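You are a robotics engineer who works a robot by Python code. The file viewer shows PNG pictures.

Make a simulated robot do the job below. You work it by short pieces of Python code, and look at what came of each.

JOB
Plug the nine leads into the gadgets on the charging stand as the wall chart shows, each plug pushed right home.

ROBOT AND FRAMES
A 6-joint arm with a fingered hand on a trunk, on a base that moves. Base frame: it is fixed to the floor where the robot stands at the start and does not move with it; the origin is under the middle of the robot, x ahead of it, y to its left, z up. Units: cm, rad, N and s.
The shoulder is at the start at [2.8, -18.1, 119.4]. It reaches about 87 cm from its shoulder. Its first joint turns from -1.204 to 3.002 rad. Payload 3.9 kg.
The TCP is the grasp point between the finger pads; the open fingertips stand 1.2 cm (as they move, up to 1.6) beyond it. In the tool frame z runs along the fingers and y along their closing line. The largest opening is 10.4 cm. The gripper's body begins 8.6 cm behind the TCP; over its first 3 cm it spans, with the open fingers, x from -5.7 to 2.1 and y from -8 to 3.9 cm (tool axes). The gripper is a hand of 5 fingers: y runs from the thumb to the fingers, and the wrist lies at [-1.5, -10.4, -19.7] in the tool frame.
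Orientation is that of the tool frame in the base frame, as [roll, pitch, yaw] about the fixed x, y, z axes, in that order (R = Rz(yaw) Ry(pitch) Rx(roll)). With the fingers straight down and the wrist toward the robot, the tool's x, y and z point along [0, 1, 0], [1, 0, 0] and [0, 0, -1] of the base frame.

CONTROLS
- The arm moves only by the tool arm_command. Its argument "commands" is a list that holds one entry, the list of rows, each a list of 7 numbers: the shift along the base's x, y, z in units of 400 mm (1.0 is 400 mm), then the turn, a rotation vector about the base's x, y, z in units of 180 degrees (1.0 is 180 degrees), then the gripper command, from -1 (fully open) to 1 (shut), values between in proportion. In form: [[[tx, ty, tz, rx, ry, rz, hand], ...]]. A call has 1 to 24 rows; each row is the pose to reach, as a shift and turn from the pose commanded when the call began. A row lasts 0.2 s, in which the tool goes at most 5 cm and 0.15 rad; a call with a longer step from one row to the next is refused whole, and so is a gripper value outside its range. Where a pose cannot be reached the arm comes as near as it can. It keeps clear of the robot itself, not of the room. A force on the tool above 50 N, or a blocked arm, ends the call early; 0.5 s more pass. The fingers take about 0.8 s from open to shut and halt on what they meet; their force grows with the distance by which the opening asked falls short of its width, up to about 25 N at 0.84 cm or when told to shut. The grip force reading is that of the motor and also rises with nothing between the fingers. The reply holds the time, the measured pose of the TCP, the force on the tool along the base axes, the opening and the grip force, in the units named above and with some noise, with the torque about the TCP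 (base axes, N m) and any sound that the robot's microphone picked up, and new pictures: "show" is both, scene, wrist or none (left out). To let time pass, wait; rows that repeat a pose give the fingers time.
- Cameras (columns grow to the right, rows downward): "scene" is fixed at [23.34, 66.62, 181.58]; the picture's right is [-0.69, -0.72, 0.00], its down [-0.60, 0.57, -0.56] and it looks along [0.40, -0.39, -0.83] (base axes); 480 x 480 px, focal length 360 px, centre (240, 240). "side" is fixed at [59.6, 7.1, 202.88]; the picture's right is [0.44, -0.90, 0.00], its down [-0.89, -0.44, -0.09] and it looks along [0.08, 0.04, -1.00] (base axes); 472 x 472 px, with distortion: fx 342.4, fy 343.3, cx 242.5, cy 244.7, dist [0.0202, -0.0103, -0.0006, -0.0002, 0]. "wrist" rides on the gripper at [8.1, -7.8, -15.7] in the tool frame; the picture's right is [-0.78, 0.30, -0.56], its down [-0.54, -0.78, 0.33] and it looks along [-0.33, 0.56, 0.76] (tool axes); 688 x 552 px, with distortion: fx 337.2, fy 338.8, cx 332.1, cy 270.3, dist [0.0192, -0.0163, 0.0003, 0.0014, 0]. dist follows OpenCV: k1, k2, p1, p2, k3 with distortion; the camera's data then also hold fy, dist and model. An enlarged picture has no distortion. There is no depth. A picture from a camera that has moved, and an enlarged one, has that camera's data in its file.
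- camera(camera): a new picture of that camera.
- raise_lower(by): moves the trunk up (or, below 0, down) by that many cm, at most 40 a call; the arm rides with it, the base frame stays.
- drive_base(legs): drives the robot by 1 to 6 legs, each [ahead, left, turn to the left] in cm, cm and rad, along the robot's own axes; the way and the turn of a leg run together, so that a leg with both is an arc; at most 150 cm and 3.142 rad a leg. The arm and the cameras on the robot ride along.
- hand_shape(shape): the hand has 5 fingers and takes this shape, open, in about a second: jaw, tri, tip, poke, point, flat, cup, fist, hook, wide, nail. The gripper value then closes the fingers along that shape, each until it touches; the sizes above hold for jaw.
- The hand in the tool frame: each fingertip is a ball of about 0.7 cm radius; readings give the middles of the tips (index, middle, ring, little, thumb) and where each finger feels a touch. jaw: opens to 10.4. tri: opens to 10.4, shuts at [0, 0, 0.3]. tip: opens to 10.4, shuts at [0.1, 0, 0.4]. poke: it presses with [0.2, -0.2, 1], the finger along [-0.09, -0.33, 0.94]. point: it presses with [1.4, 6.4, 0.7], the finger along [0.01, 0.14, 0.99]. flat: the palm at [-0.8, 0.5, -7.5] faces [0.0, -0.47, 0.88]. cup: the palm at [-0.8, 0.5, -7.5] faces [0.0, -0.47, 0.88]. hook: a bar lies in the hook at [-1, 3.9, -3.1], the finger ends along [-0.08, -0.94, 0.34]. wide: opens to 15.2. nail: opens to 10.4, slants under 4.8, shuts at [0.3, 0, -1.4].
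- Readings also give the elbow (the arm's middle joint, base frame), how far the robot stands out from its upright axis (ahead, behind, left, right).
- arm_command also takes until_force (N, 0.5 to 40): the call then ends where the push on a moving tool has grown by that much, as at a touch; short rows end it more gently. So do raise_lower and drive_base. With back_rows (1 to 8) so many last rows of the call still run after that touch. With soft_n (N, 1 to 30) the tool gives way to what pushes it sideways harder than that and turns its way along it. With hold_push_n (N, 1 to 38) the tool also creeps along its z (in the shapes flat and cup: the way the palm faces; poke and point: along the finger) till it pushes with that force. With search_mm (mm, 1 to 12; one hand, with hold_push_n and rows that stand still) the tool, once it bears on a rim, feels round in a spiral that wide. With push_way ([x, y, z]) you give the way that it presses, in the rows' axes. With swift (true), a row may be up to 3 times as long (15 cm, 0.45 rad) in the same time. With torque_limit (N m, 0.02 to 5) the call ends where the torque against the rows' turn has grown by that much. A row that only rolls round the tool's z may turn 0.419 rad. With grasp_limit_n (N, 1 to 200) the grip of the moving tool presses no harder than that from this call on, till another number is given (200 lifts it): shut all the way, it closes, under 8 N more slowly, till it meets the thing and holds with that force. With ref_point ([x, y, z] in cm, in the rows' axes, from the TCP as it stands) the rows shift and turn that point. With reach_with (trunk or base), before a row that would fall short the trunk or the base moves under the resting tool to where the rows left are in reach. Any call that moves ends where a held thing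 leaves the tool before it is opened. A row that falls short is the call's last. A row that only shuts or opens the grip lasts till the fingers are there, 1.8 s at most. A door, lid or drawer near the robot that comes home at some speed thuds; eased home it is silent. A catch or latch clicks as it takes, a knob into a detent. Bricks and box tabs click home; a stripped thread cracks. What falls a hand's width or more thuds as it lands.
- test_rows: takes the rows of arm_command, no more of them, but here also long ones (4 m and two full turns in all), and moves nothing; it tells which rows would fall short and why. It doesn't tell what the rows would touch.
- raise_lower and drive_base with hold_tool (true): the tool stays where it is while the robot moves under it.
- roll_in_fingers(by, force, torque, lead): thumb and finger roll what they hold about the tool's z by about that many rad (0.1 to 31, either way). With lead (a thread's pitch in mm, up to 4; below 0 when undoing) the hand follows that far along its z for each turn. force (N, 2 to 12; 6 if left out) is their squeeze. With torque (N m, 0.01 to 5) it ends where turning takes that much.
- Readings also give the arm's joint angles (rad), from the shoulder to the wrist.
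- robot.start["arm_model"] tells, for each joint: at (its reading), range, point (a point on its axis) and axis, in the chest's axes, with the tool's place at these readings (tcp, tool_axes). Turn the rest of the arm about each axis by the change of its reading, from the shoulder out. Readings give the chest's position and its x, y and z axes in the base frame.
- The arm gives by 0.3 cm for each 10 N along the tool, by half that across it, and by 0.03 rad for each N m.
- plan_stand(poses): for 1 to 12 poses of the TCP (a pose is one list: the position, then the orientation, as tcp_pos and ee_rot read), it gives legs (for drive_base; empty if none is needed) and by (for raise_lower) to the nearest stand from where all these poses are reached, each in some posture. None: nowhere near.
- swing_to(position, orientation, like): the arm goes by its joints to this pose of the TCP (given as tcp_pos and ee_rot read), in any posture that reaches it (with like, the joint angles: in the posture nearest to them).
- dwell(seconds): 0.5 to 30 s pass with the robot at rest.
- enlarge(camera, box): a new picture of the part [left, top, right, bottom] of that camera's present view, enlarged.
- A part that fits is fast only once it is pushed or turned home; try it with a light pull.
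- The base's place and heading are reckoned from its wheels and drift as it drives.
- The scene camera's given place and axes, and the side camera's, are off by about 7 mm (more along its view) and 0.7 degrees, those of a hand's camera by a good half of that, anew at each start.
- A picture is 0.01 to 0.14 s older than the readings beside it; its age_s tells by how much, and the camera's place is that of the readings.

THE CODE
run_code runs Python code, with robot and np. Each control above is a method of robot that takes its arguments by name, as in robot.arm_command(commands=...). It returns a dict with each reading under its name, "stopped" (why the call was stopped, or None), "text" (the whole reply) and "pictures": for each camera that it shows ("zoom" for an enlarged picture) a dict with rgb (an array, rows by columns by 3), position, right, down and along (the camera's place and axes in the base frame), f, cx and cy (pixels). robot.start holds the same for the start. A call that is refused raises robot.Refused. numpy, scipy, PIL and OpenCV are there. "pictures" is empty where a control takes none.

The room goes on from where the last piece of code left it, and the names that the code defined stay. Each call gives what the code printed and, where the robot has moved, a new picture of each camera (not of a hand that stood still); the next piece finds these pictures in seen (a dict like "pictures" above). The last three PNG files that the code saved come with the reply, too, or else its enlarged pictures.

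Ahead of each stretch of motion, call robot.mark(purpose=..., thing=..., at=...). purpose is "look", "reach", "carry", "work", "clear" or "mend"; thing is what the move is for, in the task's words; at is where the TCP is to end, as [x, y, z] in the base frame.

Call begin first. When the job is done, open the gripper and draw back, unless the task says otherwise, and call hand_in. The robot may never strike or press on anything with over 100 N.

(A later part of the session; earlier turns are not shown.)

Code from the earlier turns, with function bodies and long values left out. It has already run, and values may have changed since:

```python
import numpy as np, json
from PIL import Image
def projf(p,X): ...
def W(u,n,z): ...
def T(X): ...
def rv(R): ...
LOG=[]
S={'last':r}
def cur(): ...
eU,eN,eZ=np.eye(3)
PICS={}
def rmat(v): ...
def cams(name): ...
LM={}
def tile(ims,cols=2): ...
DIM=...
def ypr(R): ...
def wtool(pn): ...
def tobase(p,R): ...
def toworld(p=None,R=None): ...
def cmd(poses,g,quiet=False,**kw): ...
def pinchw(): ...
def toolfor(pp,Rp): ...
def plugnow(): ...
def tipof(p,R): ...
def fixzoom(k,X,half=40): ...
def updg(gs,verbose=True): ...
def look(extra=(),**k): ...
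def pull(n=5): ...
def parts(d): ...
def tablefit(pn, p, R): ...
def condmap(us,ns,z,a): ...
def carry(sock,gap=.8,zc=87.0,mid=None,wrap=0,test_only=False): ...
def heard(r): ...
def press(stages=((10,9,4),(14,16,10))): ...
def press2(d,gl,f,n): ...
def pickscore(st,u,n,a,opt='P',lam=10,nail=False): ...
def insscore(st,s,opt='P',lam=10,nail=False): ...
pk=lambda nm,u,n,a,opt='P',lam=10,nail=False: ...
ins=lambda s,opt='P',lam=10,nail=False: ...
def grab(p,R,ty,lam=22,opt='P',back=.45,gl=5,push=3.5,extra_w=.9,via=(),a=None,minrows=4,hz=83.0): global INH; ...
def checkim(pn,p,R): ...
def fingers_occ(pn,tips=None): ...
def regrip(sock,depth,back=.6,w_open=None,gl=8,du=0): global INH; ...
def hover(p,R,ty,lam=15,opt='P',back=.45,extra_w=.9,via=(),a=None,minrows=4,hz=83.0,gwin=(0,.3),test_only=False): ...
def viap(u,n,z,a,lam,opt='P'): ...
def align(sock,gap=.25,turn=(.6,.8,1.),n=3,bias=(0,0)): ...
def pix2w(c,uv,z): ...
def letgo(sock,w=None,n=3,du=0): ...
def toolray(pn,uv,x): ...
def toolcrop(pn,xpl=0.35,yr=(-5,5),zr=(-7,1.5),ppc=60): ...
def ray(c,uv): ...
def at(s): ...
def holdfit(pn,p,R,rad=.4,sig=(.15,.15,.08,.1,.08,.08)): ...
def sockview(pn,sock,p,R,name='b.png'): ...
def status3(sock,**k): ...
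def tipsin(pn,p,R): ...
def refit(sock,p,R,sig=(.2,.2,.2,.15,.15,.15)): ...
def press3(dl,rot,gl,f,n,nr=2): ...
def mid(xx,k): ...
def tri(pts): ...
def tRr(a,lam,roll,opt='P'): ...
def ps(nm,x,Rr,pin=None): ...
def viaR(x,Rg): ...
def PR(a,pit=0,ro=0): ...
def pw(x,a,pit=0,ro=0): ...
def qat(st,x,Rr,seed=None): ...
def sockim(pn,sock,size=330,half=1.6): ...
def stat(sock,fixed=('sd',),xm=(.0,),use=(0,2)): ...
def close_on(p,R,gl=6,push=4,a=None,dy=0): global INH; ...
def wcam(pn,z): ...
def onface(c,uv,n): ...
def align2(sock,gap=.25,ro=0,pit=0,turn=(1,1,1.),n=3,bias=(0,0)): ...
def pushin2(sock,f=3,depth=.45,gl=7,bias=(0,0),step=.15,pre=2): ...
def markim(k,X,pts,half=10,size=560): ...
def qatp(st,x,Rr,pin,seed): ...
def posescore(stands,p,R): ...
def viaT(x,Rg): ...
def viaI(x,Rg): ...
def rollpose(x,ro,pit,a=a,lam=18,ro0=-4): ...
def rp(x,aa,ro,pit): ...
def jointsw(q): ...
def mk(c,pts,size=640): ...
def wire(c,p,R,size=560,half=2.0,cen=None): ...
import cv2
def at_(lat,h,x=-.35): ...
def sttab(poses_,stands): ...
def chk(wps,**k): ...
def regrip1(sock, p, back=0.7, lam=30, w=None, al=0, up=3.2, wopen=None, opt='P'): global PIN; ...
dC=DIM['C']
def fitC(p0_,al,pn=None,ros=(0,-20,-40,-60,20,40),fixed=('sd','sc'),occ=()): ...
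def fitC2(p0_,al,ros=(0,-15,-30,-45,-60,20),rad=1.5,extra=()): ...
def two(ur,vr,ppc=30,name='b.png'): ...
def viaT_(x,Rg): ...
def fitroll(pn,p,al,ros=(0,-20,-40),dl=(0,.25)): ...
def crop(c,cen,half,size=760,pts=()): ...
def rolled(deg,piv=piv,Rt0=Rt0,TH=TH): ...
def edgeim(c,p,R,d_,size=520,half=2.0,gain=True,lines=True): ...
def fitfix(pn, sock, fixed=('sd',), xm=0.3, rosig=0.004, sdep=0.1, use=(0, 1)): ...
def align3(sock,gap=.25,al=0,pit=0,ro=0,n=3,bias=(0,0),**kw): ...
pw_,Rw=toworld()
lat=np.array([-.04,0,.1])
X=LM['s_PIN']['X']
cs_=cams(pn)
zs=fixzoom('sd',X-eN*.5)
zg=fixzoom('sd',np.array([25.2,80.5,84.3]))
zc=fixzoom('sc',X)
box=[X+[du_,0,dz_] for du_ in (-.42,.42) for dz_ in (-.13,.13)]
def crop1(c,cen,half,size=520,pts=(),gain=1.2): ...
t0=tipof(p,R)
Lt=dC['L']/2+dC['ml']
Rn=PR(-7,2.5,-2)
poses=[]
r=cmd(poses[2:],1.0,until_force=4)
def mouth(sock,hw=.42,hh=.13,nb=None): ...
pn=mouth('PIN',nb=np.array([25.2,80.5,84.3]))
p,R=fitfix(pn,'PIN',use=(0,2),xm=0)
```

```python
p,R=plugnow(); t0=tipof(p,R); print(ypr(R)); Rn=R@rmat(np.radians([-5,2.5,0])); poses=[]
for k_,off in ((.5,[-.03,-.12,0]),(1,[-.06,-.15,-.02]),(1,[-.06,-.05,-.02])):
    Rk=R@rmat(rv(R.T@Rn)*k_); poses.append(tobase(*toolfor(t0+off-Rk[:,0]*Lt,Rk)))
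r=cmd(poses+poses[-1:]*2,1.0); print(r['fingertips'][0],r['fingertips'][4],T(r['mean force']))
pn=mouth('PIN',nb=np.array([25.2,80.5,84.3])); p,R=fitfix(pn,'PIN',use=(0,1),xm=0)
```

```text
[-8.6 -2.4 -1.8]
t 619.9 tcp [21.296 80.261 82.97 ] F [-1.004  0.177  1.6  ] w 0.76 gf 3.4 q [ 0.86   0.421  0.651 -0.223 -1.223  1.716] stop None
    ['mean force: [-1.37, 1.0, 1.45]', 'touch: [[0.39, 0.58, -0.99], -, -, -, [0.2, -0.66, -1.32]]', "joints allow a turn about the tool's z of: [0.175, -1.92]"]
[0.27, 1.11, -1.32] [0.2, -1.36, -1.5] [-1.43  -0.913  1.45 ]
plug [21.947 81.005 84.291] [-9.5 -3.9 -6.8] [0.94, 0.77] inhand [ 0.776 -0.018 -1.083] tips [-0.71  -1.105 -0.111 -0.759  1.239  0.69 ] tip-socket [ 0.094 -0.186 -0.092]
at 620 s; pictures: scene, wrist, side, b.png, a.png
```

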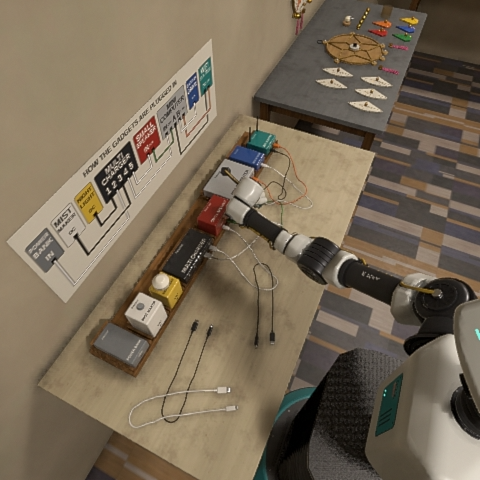

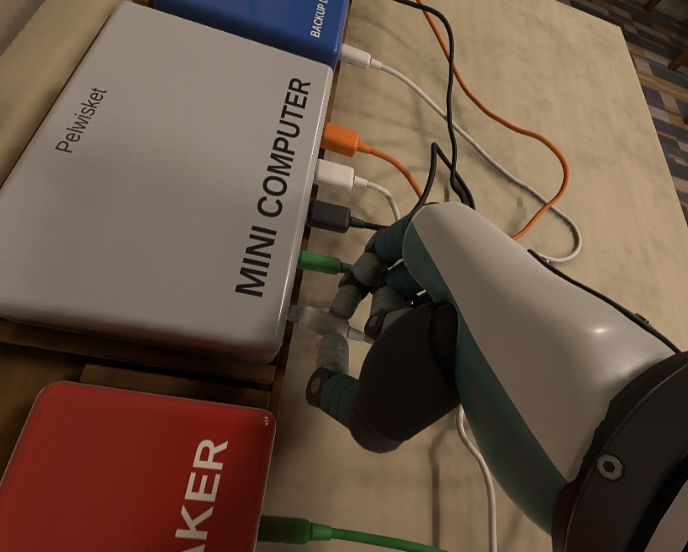

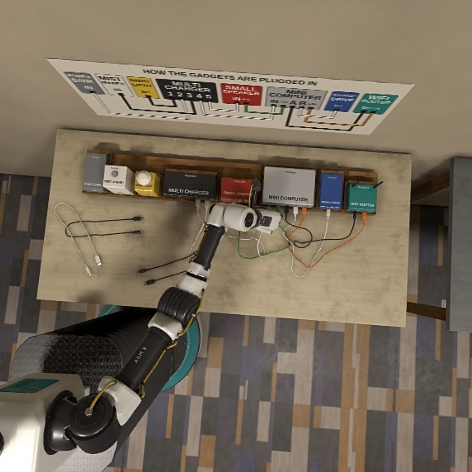

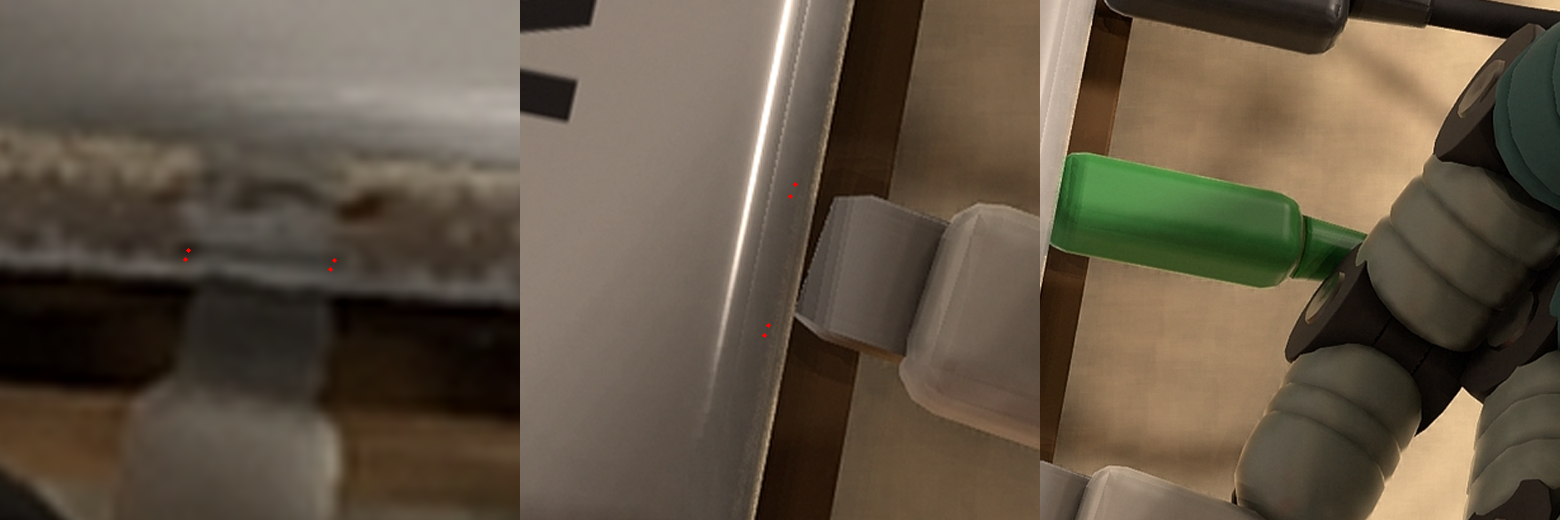

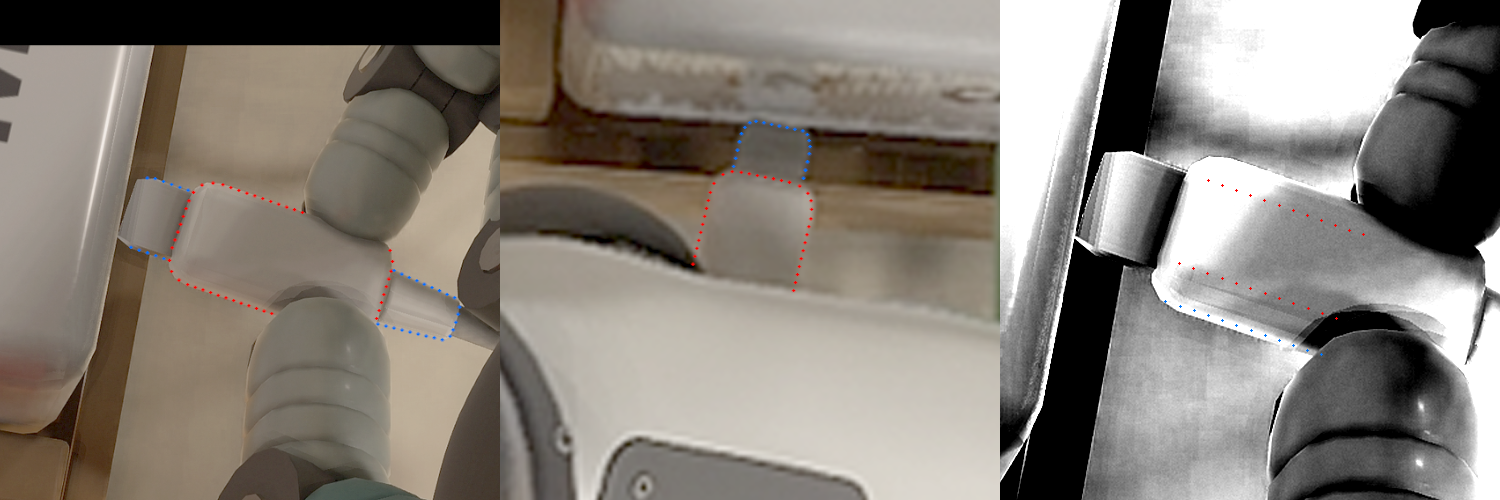

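```python
import inspect
updg(['PC'])
pn=mouth('PIN',nb=np.array([25.2,80.5,84.3])); p,R=fitfix(pn,'PIN',use=(0,2),xm=0)
print(S['last']['ft_force'],T(S['last']['ft_force']), S['last']['gripper_width'])
```

```text
PC shift [-0.011  0.087] turn -0.13 deg 4
plug [21.953 81.014 84.258] [-9.5 -3.5 -6.8] [0.87, 0.78] inhand [ 0.759 -0.003 -1.057] tips [-0.705 -1.099 -0.073 -0.75   1.245  0.728] tip-socket [ 0.102 -0.198 -0.114]
[-0.2, 1.0, 1.6] [-1.004  0.177  1.6  ] 0.76
at 620 s; pictures: b.png, a.png
```

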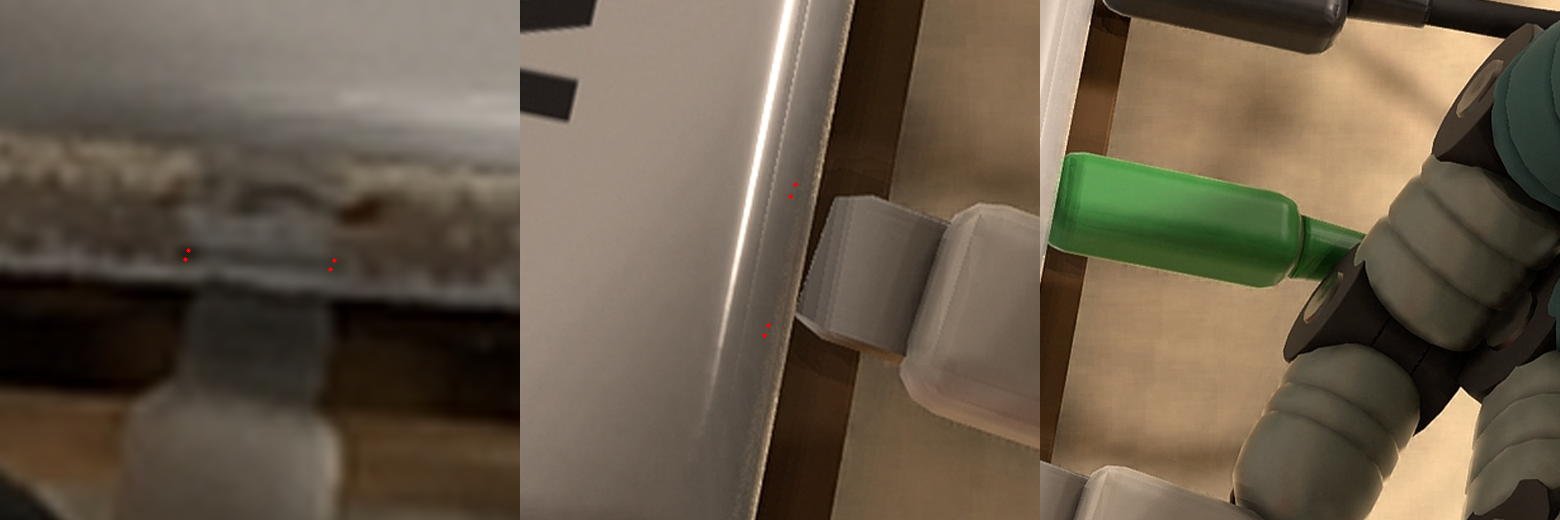

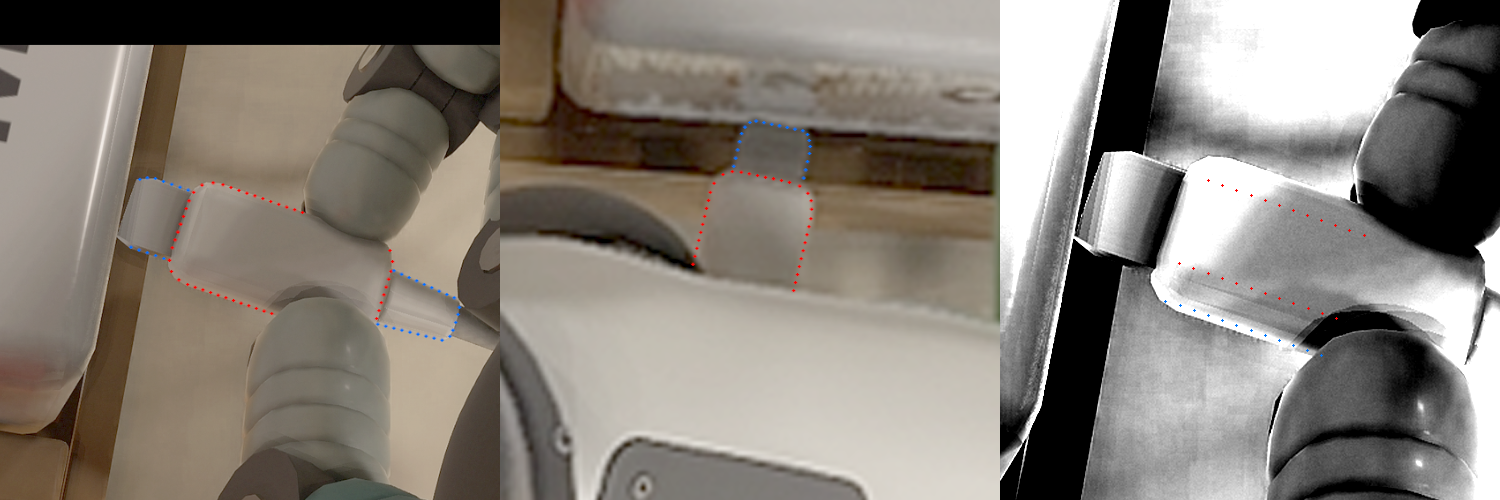

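```python
robot.mark(purpose='work',thing='white lead, small plug into the PC IN socket',at=list(W(*pinchw())))
d_=DIM['C']; p,R=plugnow(); t0=tipof(p,R); Lt=d_['L']/2+d_['ml']; print(t0-LM['s_PIN']['X'],ypr(R))
Rn=PR(-7,2.5,-6); print(ypr(Rn))
poses=[]
for k,dy,dz in [(.5,0,.07),(1,.03,.12),(1,.1,.12),(1,.2,.12),(1,.3,.12),(1,.4,.12),(1,.5,.12),(1,.6,.12),(1,.7,.12)]:
    Rk=R@rmat(rv(R.T@Rn)*k); poses.append(tobase(*toolfor(t0+[0,dy,dz]-Rk[:,0]*Lt,Rk)))
r=cmd(poses,1.0,until_force=5,grasp_limit_n=7)
print('tip-socket',tipof(*plugnow())-LM['s_PIN']['X'])
pn=mouth('PIN',nb=np.array([25.2,80.5,84.3])); p,R=fitfix(pn,'PIN',use=(0,2),xm=0)
```

```text
[ 0.102 -0.198 -0.114] [-9.5 -3.5 -6.8]
[-7.  -2.5 -6. ]
t 621.9 tcp [21.663 80.568 83.41 ] F [-2.225 -2.674  1.8  ] w 0.76 gf 6.4 q [ 0.853  0.433  0.668 -0.194 -1.206  1.681] stop stopped in row 7: the force on the tool changed by as much as was asked; the commanded pose now lies on the row's line, as far along as the tool got
    ['touch: [[0.43, 0.61, -1.15], -, -, -, [0.26, -0.64, -1.51]]', "joints allow a turn about the tool's z of: [0.175, -1.92]", "stopped in row 7: the force on the tool changed by as much as was asked; the commanded pose now lies on the row's line, as far along as the tool got"]
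tip-socket [0.406 0.109 0.354]
plug [22.179 81.182 84.61 ] [-6.6 -1.8 -6.3] [0.77, 0.61] inhand [ 0.77   0.008 -1.119] tips [-0.71  -1.062 -0.117 -0.75   1.031  0.701] tip-socket [ 0.229 -0.012  0.296]
at 622 s; pictures: scene, wrist, side, b.png, a.png
```

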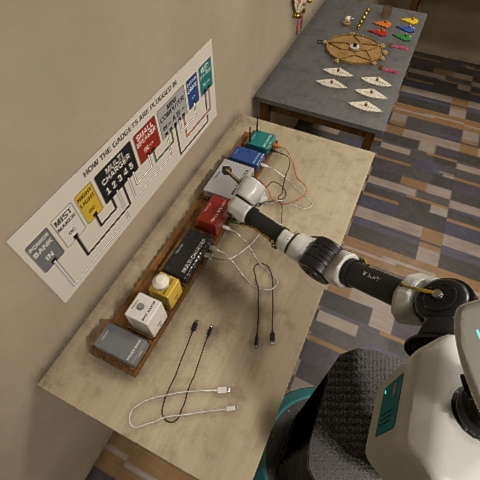

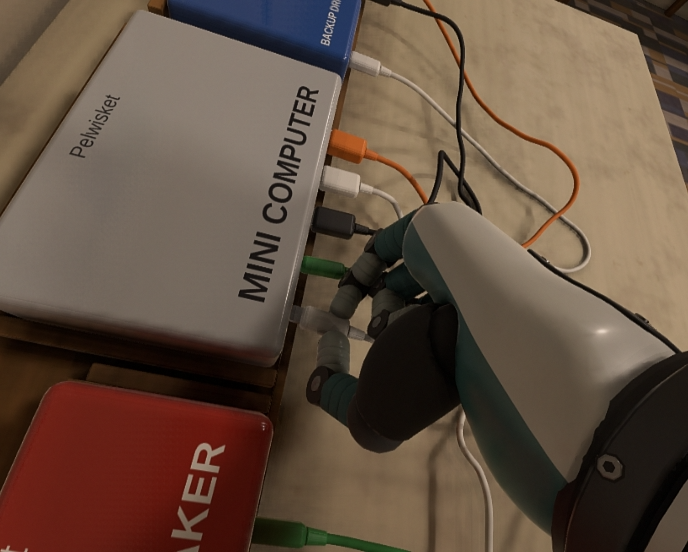

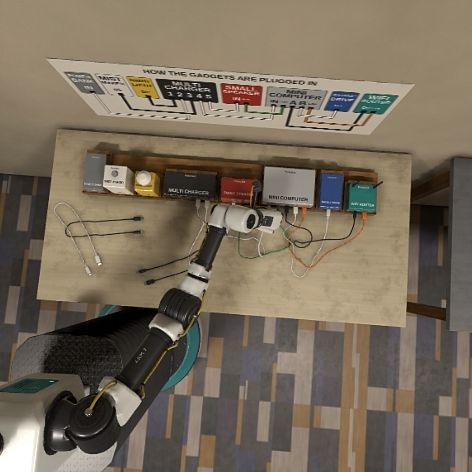

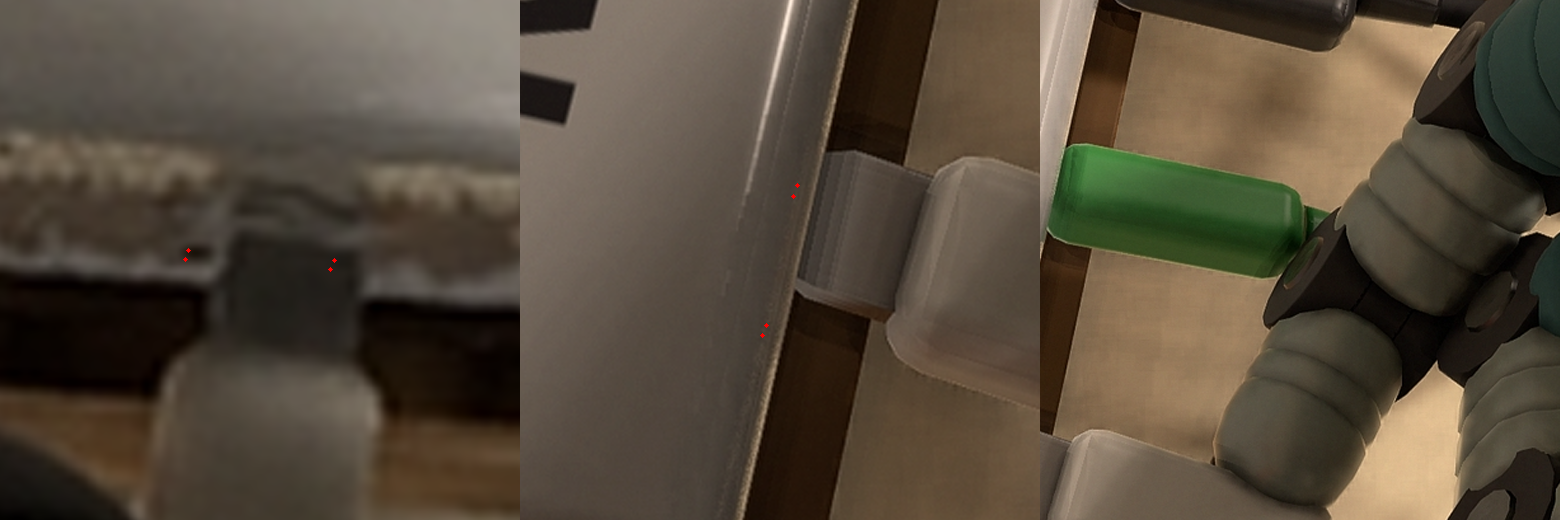

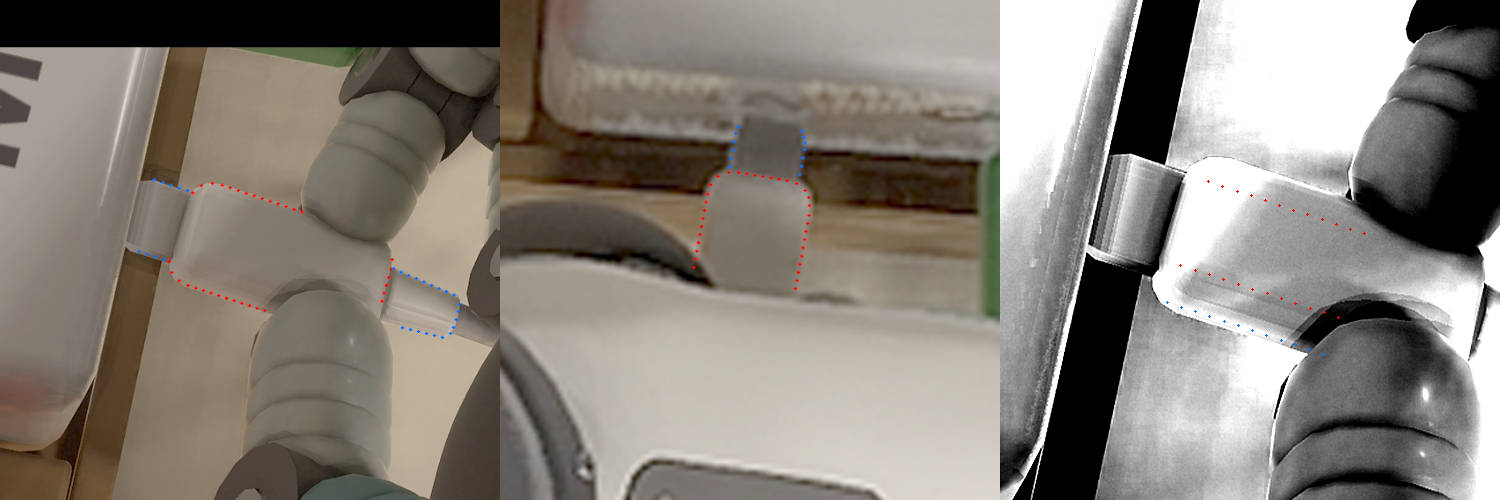

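```python
ks=[k for k in PICS if k not in('sd','sc')][-5:]
for k in ks:
    try: print(k,np.round(wtool(k)[0],3),{a:(np.round(b,3) if isinstance(b,np.ndarray) and b.size<7 else None) for a,b in PICS[k].items()})
    except Exception as e: print(k,e)
print(S['last']['text'])
```

```text
w198 [21.433 80.993 83.077] {'ims': None, 'kind': None, 'stand': None, 'pos': array([ 17.697,  83.663, 101.95 ]), 'R': None, 'jit': array([ 0.074, -0.033, -0.001, -0.001, -0.   ,  0.001]), 'obs': None, 'rd': None, 'pinch': None}
w199 [21.646 80.775 83.193] {'ims': None, 'kind': None, 'stand': None, 'pos': array([ 18.518,  83.127, 102.09 ]), 'R': None, 'jit': array([-0.109,  0.102,  0.072,  0.   ,  0.   ,  0.001]), 'obs': None, 'rd': None, 'pinch': None}
w200 [21.694 80.66  83.029] {'ims': None, 'kind': None, 'stand': None, 'pos': array([ 17.044,  83.971, 101.61 ]), 'R': None, 'jit': array([-0.123,  0.035, -0.063, -0.   ,  0.   ,  0.001]), 'obs': None, 'rd': None, 'pinch': None}
w201 [21.691 80.68  83.028] {'ims': None, 'kind': None, 'stand': None, 'pos': array([ 17.044,  83.971, 101.61 ]), 'R': None, 'jit': array([-0.123,  0.057, -0.063, -0.   ,  0.   ,  0.   ]), 'obs': None, 'rd': None, 'pinch': None}
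w202 [21.903 80.869 83.318] {'ims': None, 'kind': None, 'stand': None, 'pos': array([ 17.198,  83.761, 101.98 ]), 'R': None, 'jit': array([-0.073,  0.062, -0.071,  0.   , -0.   , -0.   ]), 'obs': None, 'rd': None, 'pinch': None}
clock: 621.9
tcp_pos: [82.93, 9.12, 83.41]
ee_rot: [-2.97, -0.33, 0.144]
ft_force: [-3.3, 1.1, 1.8]
moment: [-0.04, -0.04, -0.09]
gripper_width: 0.76
finger_force: 6.4
shape: nail
fingertips: [[0.27, 1.11, -1.32], [-0.74, -0.17, -5.82], [-2.56, -0.55, -6.46], [-3.66, -0.58, -7.05], [0.2, -1.12, -1.59]]
touch: [[0.43, 0.61, -1.15], -, -, -, [0.26, -0.64, -1.51]]
joint angles: [0.853, 0.433, 0.0, 0.668, -0.194, -1.206, 1.681]
elbow: [42.68, 19.19, 104.42]
joints allow a turn about the tool's z of: [0.175, -1.92]
trunk travel left (down, up): [-33.4, 12.4]
robot x, y, heading: [6.78, 38.55, 0.41]
stands out: [60.1, 31.7, 28.4, 62.9]
chest position: [4.75, 37.25, 122.91]
chest axes: [[0.9172, 0.3962, -0.0427], [-0.3964, 0.9181, 0.0028], [0.0403, 0.0143, 0.9991]]
stopped in row 7: the force on the tool changed by as much as was asked; the commanded pose now lies on the row's line, as far along as the tool got
at 622 s; pictures: none, as the robot has not moved
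```

```python
for l in LOG[-8:]:
    print(l['clock'],T(l['tcp_pos']),l['ee_rot'],T(l['ft_force']),l['joint angles'],l['chest position'],(l['stopped'] or '')[:50])
print(LM['s_PIN'].keys(), [k for k in LM if LM[k]['grp'][1:]=='PC'])
print({k:np.round(LM[k]['X'],3) for k in LM if k.startswith('s_')})
```

```text
612.0 [17.771 66.447 86.72 ] [-3.037, -0.405, 0.615] [0.389 0.17  0.3  ] [-0.084, 0.941, 0.0, 1.82, 0.354, -1.244, 1.77] [4.7, 37.03, 122.97] 
613.5 [21.673 79.438 83.04 ] [-2.928, -0.348, 0.101] [ 1.038 -2.016 -0.2  ] [0.785, 0.456, 0.0, 0.778, -0.126, -1.253, 1.71] [4.83, 37.13, 122.99] 
614.5 [21.202 80.158 83.05 ] [-2.915, -0.349, 0.038] [-1.614 -2.483  1.2  ] [0.841, 0.435, 0.0, 0.691, -0.162, -1.239, 1.77] [4.66, 37.3, 122.96] 
616.3 [21.192 80.57  83.06 ] [-2.911, -0.349, 0.038] [-0.836 -2.143  1.6  ] [0.859, 0.428, 0.0, 0.67, -0.173, -1.234, 1.77] [4.79, 37.37, 123.06] stopped in row 6: the force on the tool changed by
617.4 [21.282 80.47  83.32 ] [-2.887, -0.351, 0.089] [-1.995 -1.261  2.   ] [0.827, 0.454, 0.0, 0.73, -0.098, -1.237, 1.698] [4.79, 37.4, 123.06] 
618.6 [21.302 80.441 83.19 ] [-2.886, -0.344, 0.075] [-2.704 -0.877  3.9  ] [0.848, 0.45, 0.0, 0.689, -0.108, -1.229, 1.705] [4.76, 37.26, 122.96] stopped in row 4: the force on the tool changed by
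619.9 [21.296 80.261 82.97 ] [-2.98, -0.318, 0.115] [-1.004  0.177  1.6  ] [0.86, 0.421, 0.0, 0.651, -0.223, -1.223, 1.716] [4.76, 37.24, 122.93] 
621.9 [21.663 80.568 83.41 ] [-2.97, -0.33, 0.144] [-2.225 -2.674  1.8  ] [0.853, 0.433, 0.0, 0.668, -0.194, -1.206, 1.681] [4.75, 37.25, 122.91] stopped in row 7: the force on the tool changed by
dict_keys(['pl', 'X', 'hw', 'hh', 'ref', 'grp', 'sh']) ['tPC0', 'tPC1', 'tPC2', 'tPC3', 's_PIN', 'l_PIN', 's_OUT', 'l_OUT', 's_PA', 'l_PA', 's_PBB', 'l_PBB', 's_PLAN', 'l_PLAN']
{'s_PB': array([-38.39 ,  83.041,  84.251]), 's_MIST': array([-28.931,  83.042,  84.251]), 's_NIGHT': array([-19.767,  83.043,  84.251]), 's_C1': array([-11.767,  83.114,  84.251]), 's_C2': array([-8.675, 83.081, 84.251]), 's_C3': array([-5.62 , 83.047, 84.251]), 's_C4': array([-2.53 , 83.013, 84.25 ]), 's_C5': array([ 0.564, 82.98 , 84.25 ]), 's_SIN': array([ 9.968, 82.944, 84.253]), 's_AUX': array([13.063, 82.949, 84.251]), 's_PIN': array([22.176, 83.146, 84.251]), 's_OUT': array([25.275, 83.138, 84.249]), 's_PA': array([28.374, 83.131, 84.252]), 's_PBB': array([31.472, 83.125, 84.251]), 's_PLAN': array([34.566, 83.124, 84.254]), 's_DATA': array([42.997, 82.945, 84.248]), 's_RDC': array([52.21 , 82.967, 84.25 ]), 's_RLAN': array([55.305, 82.966, 84.252])}
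at 622 s; pictures: none, as the robot has not moved
```

```python
r=align3('PIN',gap=.10,al=-8.5,pit=3.5,ro=-5.5,n=4,bias=(0,0.03))
print('tip-socket',tipof(*plugnow())-LM['s_PIN']['X'])
pn=mouth('PIN',nb=np.array([25.2,80.5,84.3])); p,R=fitfix(pn,'PIN',use=(0,2),xm=0)
```

```text
t 622.7 tcp [21.259 80.522 82.96 ] F [-0.723 -2.402  2.1  ] w 0.82 gf 7.1 q [ 0.89   0.422  0.609 -0.204 -1.213  1.696] stop None
    ['touch: [[0.29, 0.57, -1.27], -, -, -, [0.19, -0.63, -1.51]]', "joints allow a turn about the tool's z of: [0.175, -1.92]"]
tip-socket [-0.093 -0.047 -0.207]
plug [21.968 81.2   84.319] [-12.2   3.6  -5.3] [0.78, 0.66] inhand [ 0.807  0.061 -1.168] tips [-0.582 -1.119  0.118 -0.778  1.033  0.742] tip-socket [ 0.208 -0.029  0.192]
at 623 s; pictures: scene, wrist, side, b.png, a.png
```

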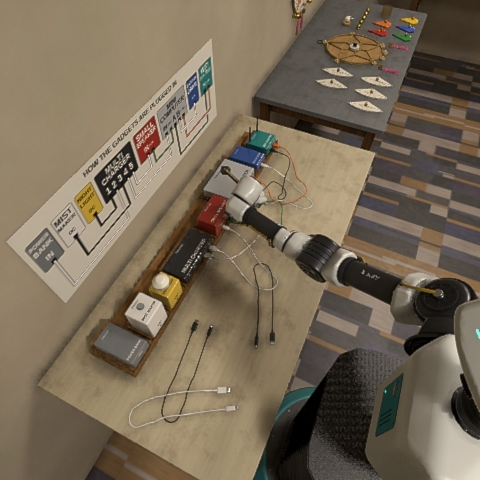

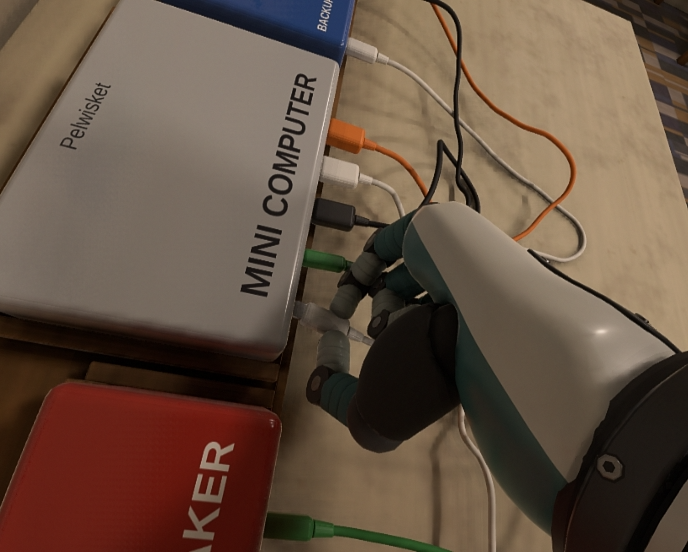

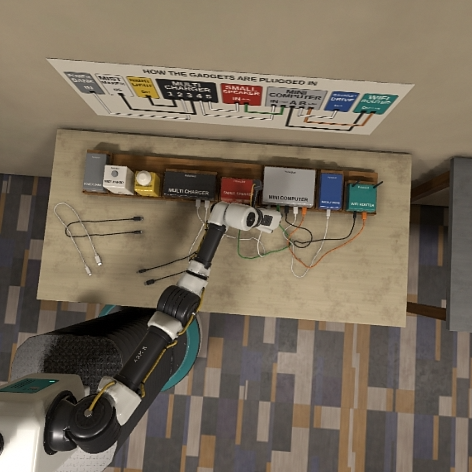

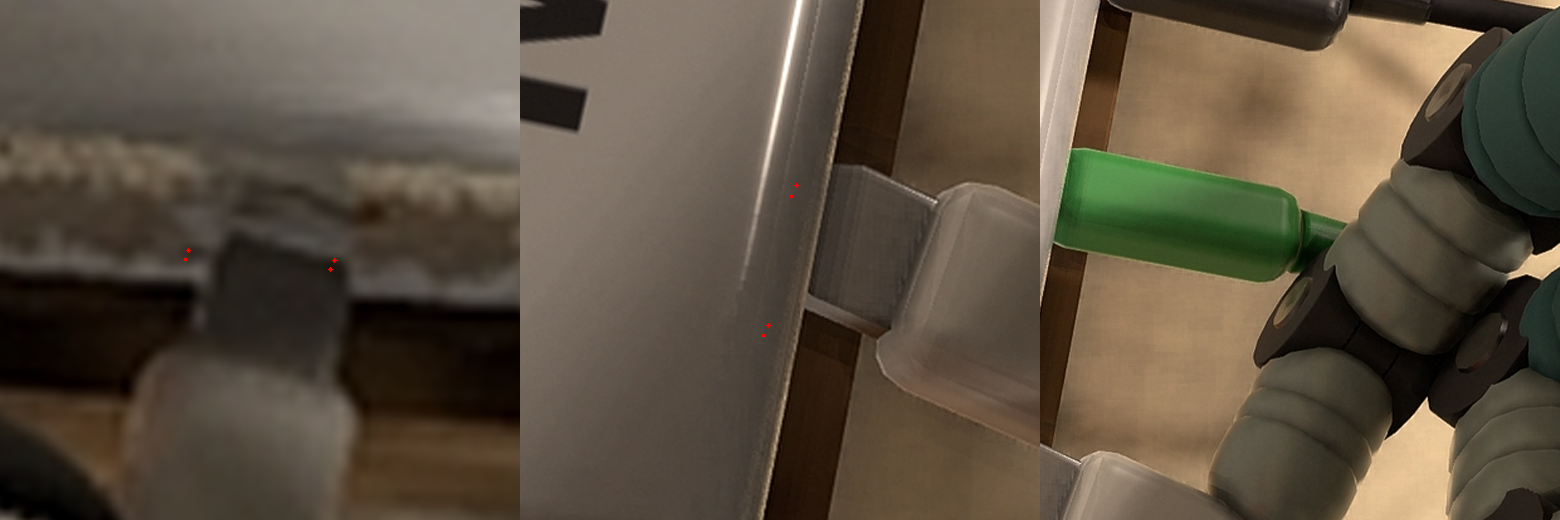

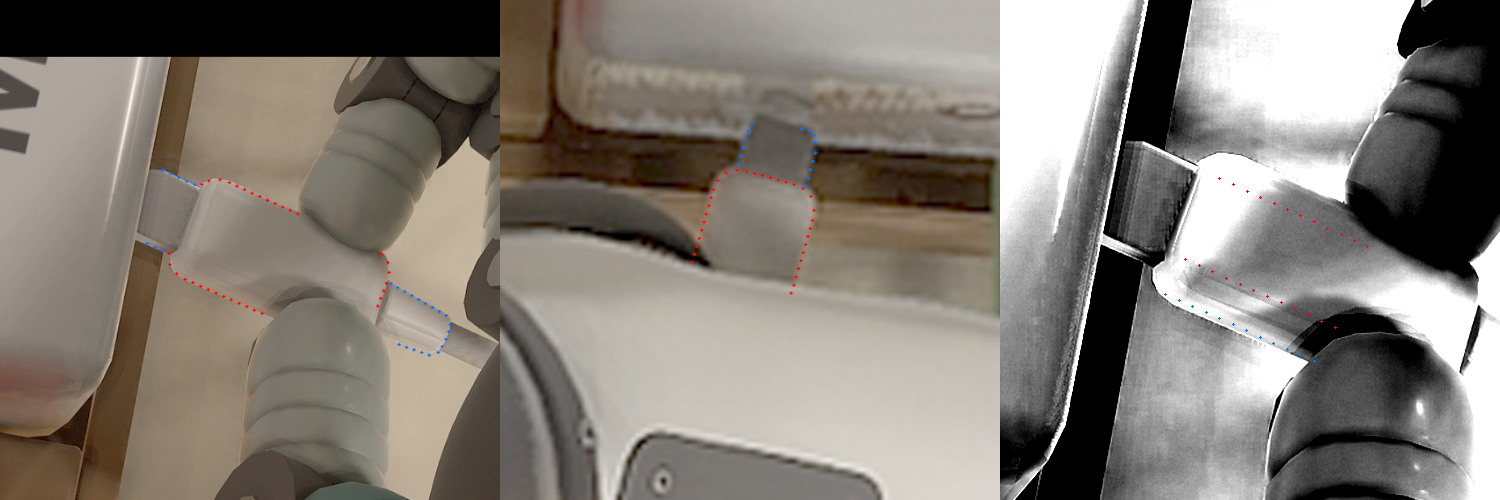

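```python
d_=DIM['C']; p,R=plugnow(); t0=tipof(p,R); Lt=d_['L']/2+d_['ml']; X=LM['s_PIN']['X']
Rn=PR(-8,1,-5); poses=[]
for k,kk in [(0,.6),(.3,1),(.7,1),(1,1),(1,1)]:
    Rk=R@rmat(rv(R.T@Rn)*k); e=X+[0.03,-.3,0.05]-t0; poses.append(tobase(*toolfor(t0+e*[k,kk,k]-Rk[:,0]*Lt,Rk)))
print('cmd tcp',T(poses[-1][0]))
r=cmd(poses,1.0)
print('tip-socket',tipof(*plugnow())-X)
pn=mouth('PIN',nb=np.array([25.2,80.5,84.3])); p,R=fitfix(pn,'PIN',use=(0,2),xm=0)
```

```text
cmd tcp [21.231 80.092 83.016]
t 624.2 tcp [21.224 79.967 82.98 ] F [-0.927 -0.175  1.   ] w 0.83 gf 6.6 q [ 0.956  0.426  0.515 -0.194 -1.218  1.569] stop None
    ['touch: [[0.37, 0.6, -1.08], -, -, -, [0.2, -0.66, -1.4]]', "joints allow a turn about the tool's z of: [0.0, -1.745]"]
tip-socket [ 0.012 -0.417  0.005]
plug [21.799 80.854 84.217] [-6.3 -2.9 -4.8] [0.84, 0.35] inhand [ 0.77   0.008 -1.093] tips [-0.638 -0.991  0.068 -0.729  1.174  0.729] tip-socket [-0.161 -0.341 -0.133]
at 624 s; pictures: scene, wrist, side, b.png, a.png
```

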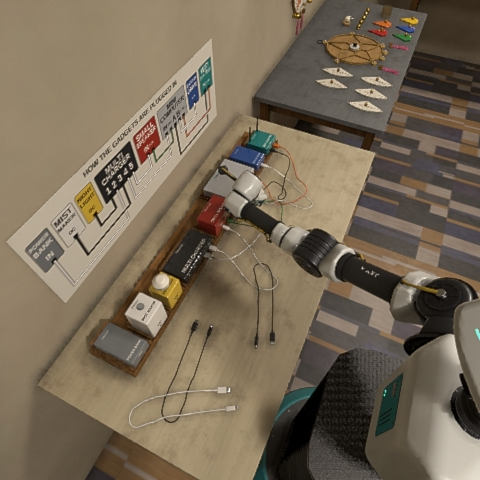

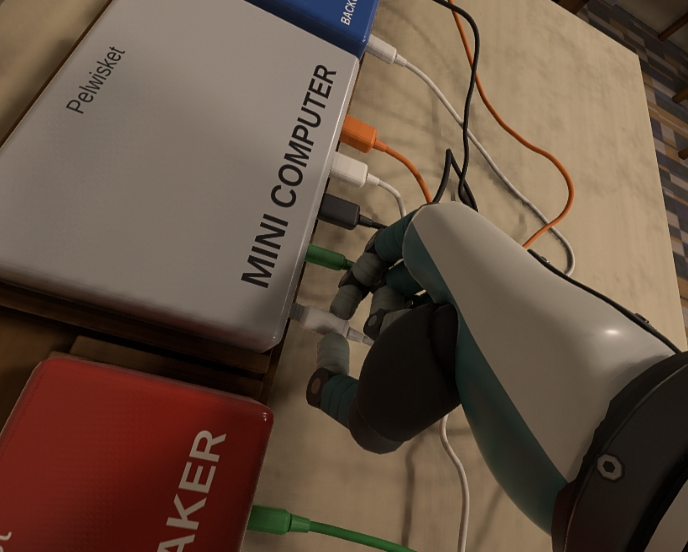

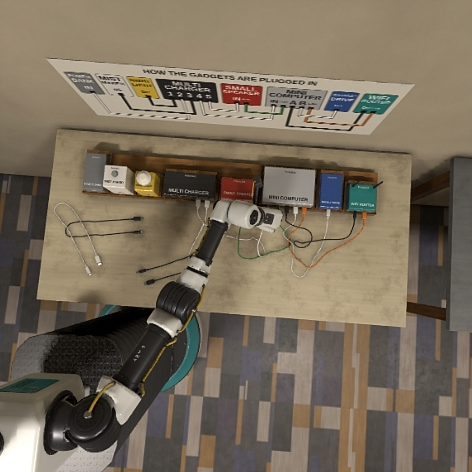

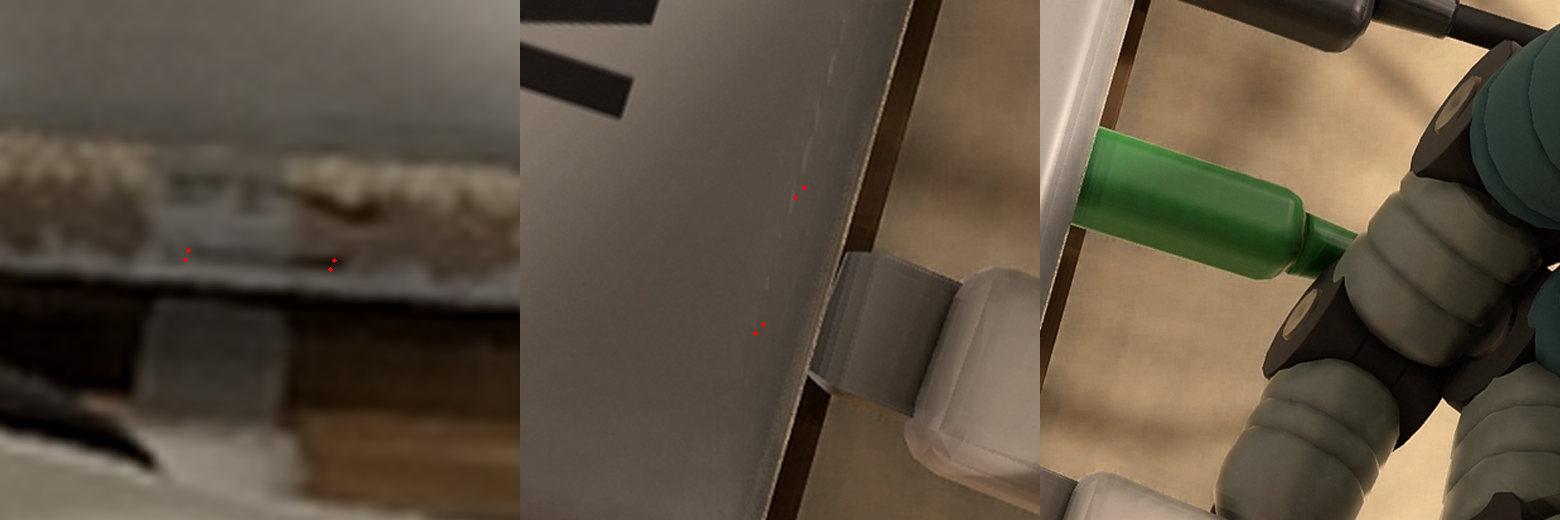

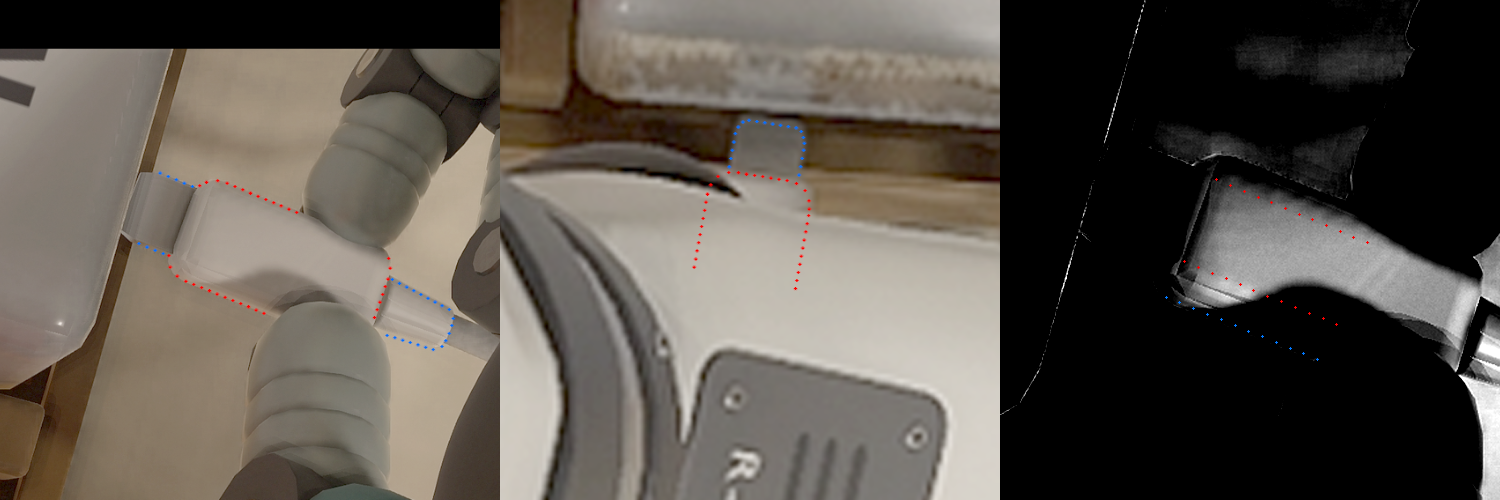

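```python
pw_,Rw=toworld(); poses=[tobase(pw_+np.array([.22,.2,.13])*k,Rw) for k in (.5,1,1)]
print('cmd tcp',T(poses[-1][0]))
r=cmd(poses,1.0)
print('tip-socket',tipof(*plugnow())-X)
pn=mouth('PIN',nb=np.array([25.2,80.5,84.3])); p,R=fitfix(pn,'PIN',use=(0,2),xm=0)
```

```text
cmd tcp [21.443 80.169 83.11 ]
t 625.4 tcp [21.395 80.211 83.16 ] F [-1.704 -0.516  1.3  ] w 0.74 gf 7.3 q [ 0.979  0.428  0.48  -0.199 -1.203  1.567] stop None
    ['touch: [[0.34, 0.58, -1.17], -, -, -, [0.1, -0.73, -1.26]]', "joints allow a turn about the tool's z of: [0.0, -1.745]"]
tip-socket [ 0.012 -0.098  0.048]
plug [21.984 81.046 84.367] [-5.5 -3.3 -4.8] [0.84, 0.35] inhand [ 0.773  0.003 -1.081] tips [-0.661 -0.988  0.073 -0.78   0.969  0.822] tip-socket [-0.005 -0.147  0.003]
at 625 s; pictures: scene, wrist, side, b.png, a.png
```

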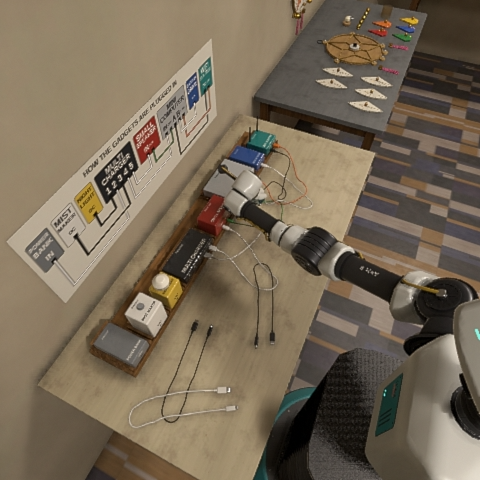

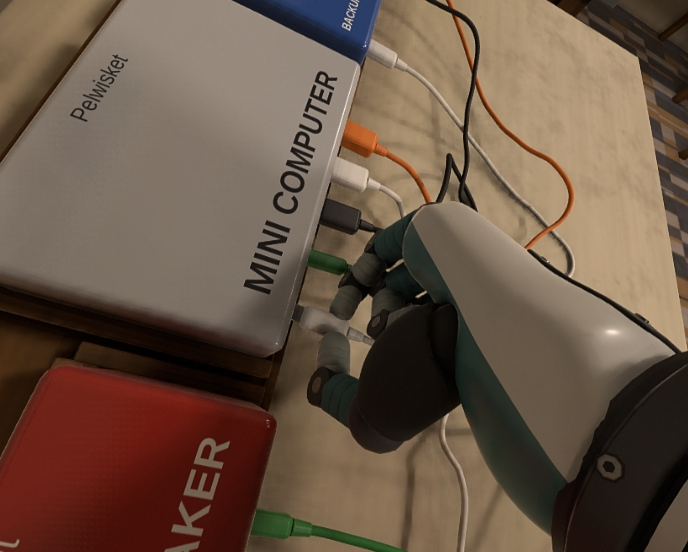

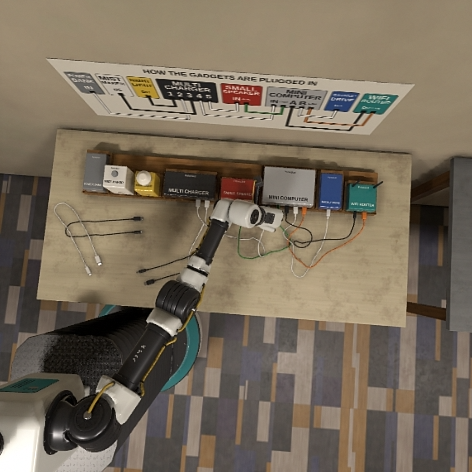

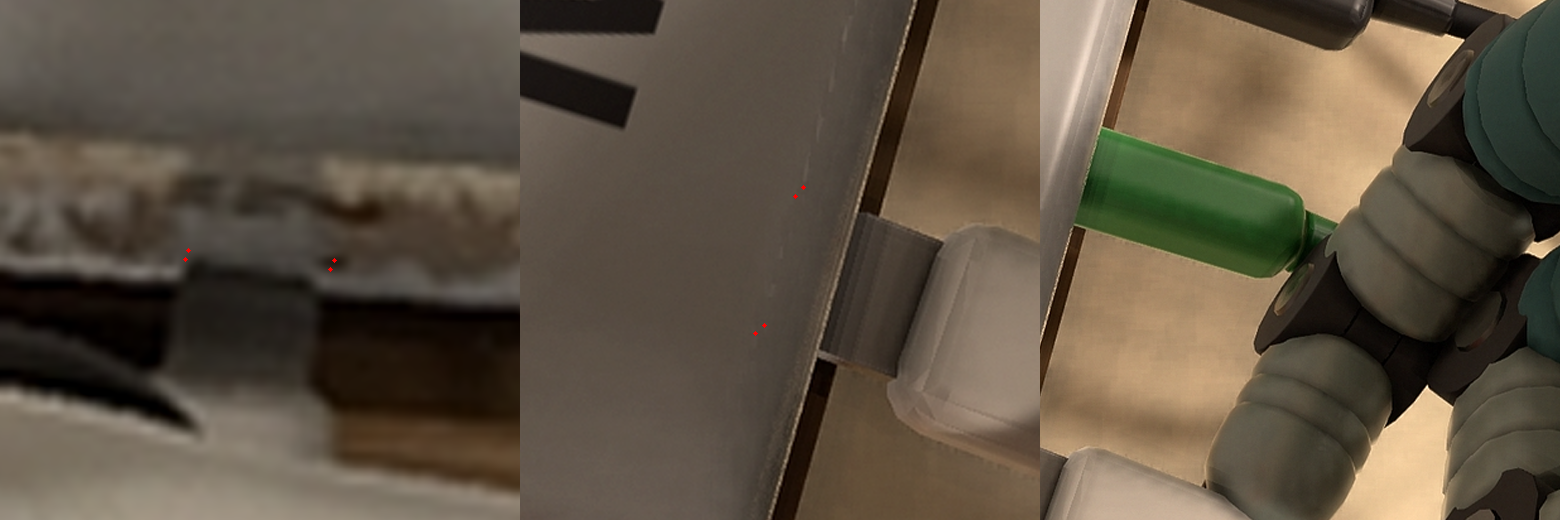

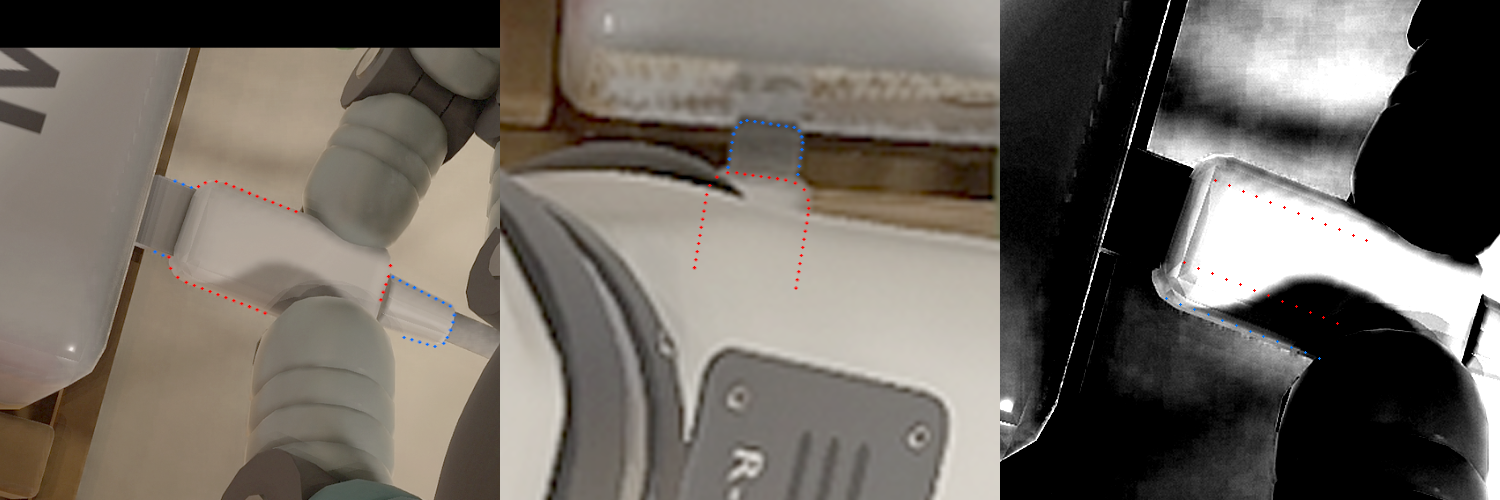

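```python
pw_,Rw=toworld(); poses=[tobase(pw_+np.array(d),Rw) for d in [(.06,.04,0),(.09,.1,0),(.09,.2,0),(.09,.3,0),(.09,.4,0),(.09,.5,0),(.09,.6,0)]]
print('cmd tcp',T(poses[-1][0]))
r=cmd(poses,1.0,until_force=5)
print('tip-socket',tipof(*plugnow())-X)
pn=mouth('PIN',nb=np.array([25.2,80.5,84.3])); p,R=fitfix(pn,'PIN',use=(0,2),xm=0)
```

```text
cmd tcp [21.48  80.812 83.159]
t 626.9 tcp [21.572 80.389 83.21 ] F [-2.465 -0.54   3.   ] w 0.75 gf 7.6 q [ 0.997  0.426  0.445 -0.211 -1.187  1.573] stop stopped in row 5: the force on the tool changed by as much as was asked; the commanded pose now lies on the row's line, as far along as the tool got
    ['touch: [[0.25, 0.61, -1.15], -, -, -, [0.18, -0.7, -1.32]]', "joints allow a turn about the tool's z of: [0.0, -1.745]", "stopped in row 5: the force on the tool changed by as much as was asked; the commanded pose now lies on the row's line, as far along as the tool got"]
tip-socket [0.18  0.03  0.049]
plug [22.05  81.094 84.366] [-5.  -3.6 -4.8] [0.85, 0.26] inhand [ 0.765 -0.002 -1.062] tips [-0.587 -1.095  0.077 -0.77   0.968  0.837] tip-socket [ 0.047 -0.098 -0.008]
at 627 s; pictures: scene, wrist, side, b.png, a.png
```

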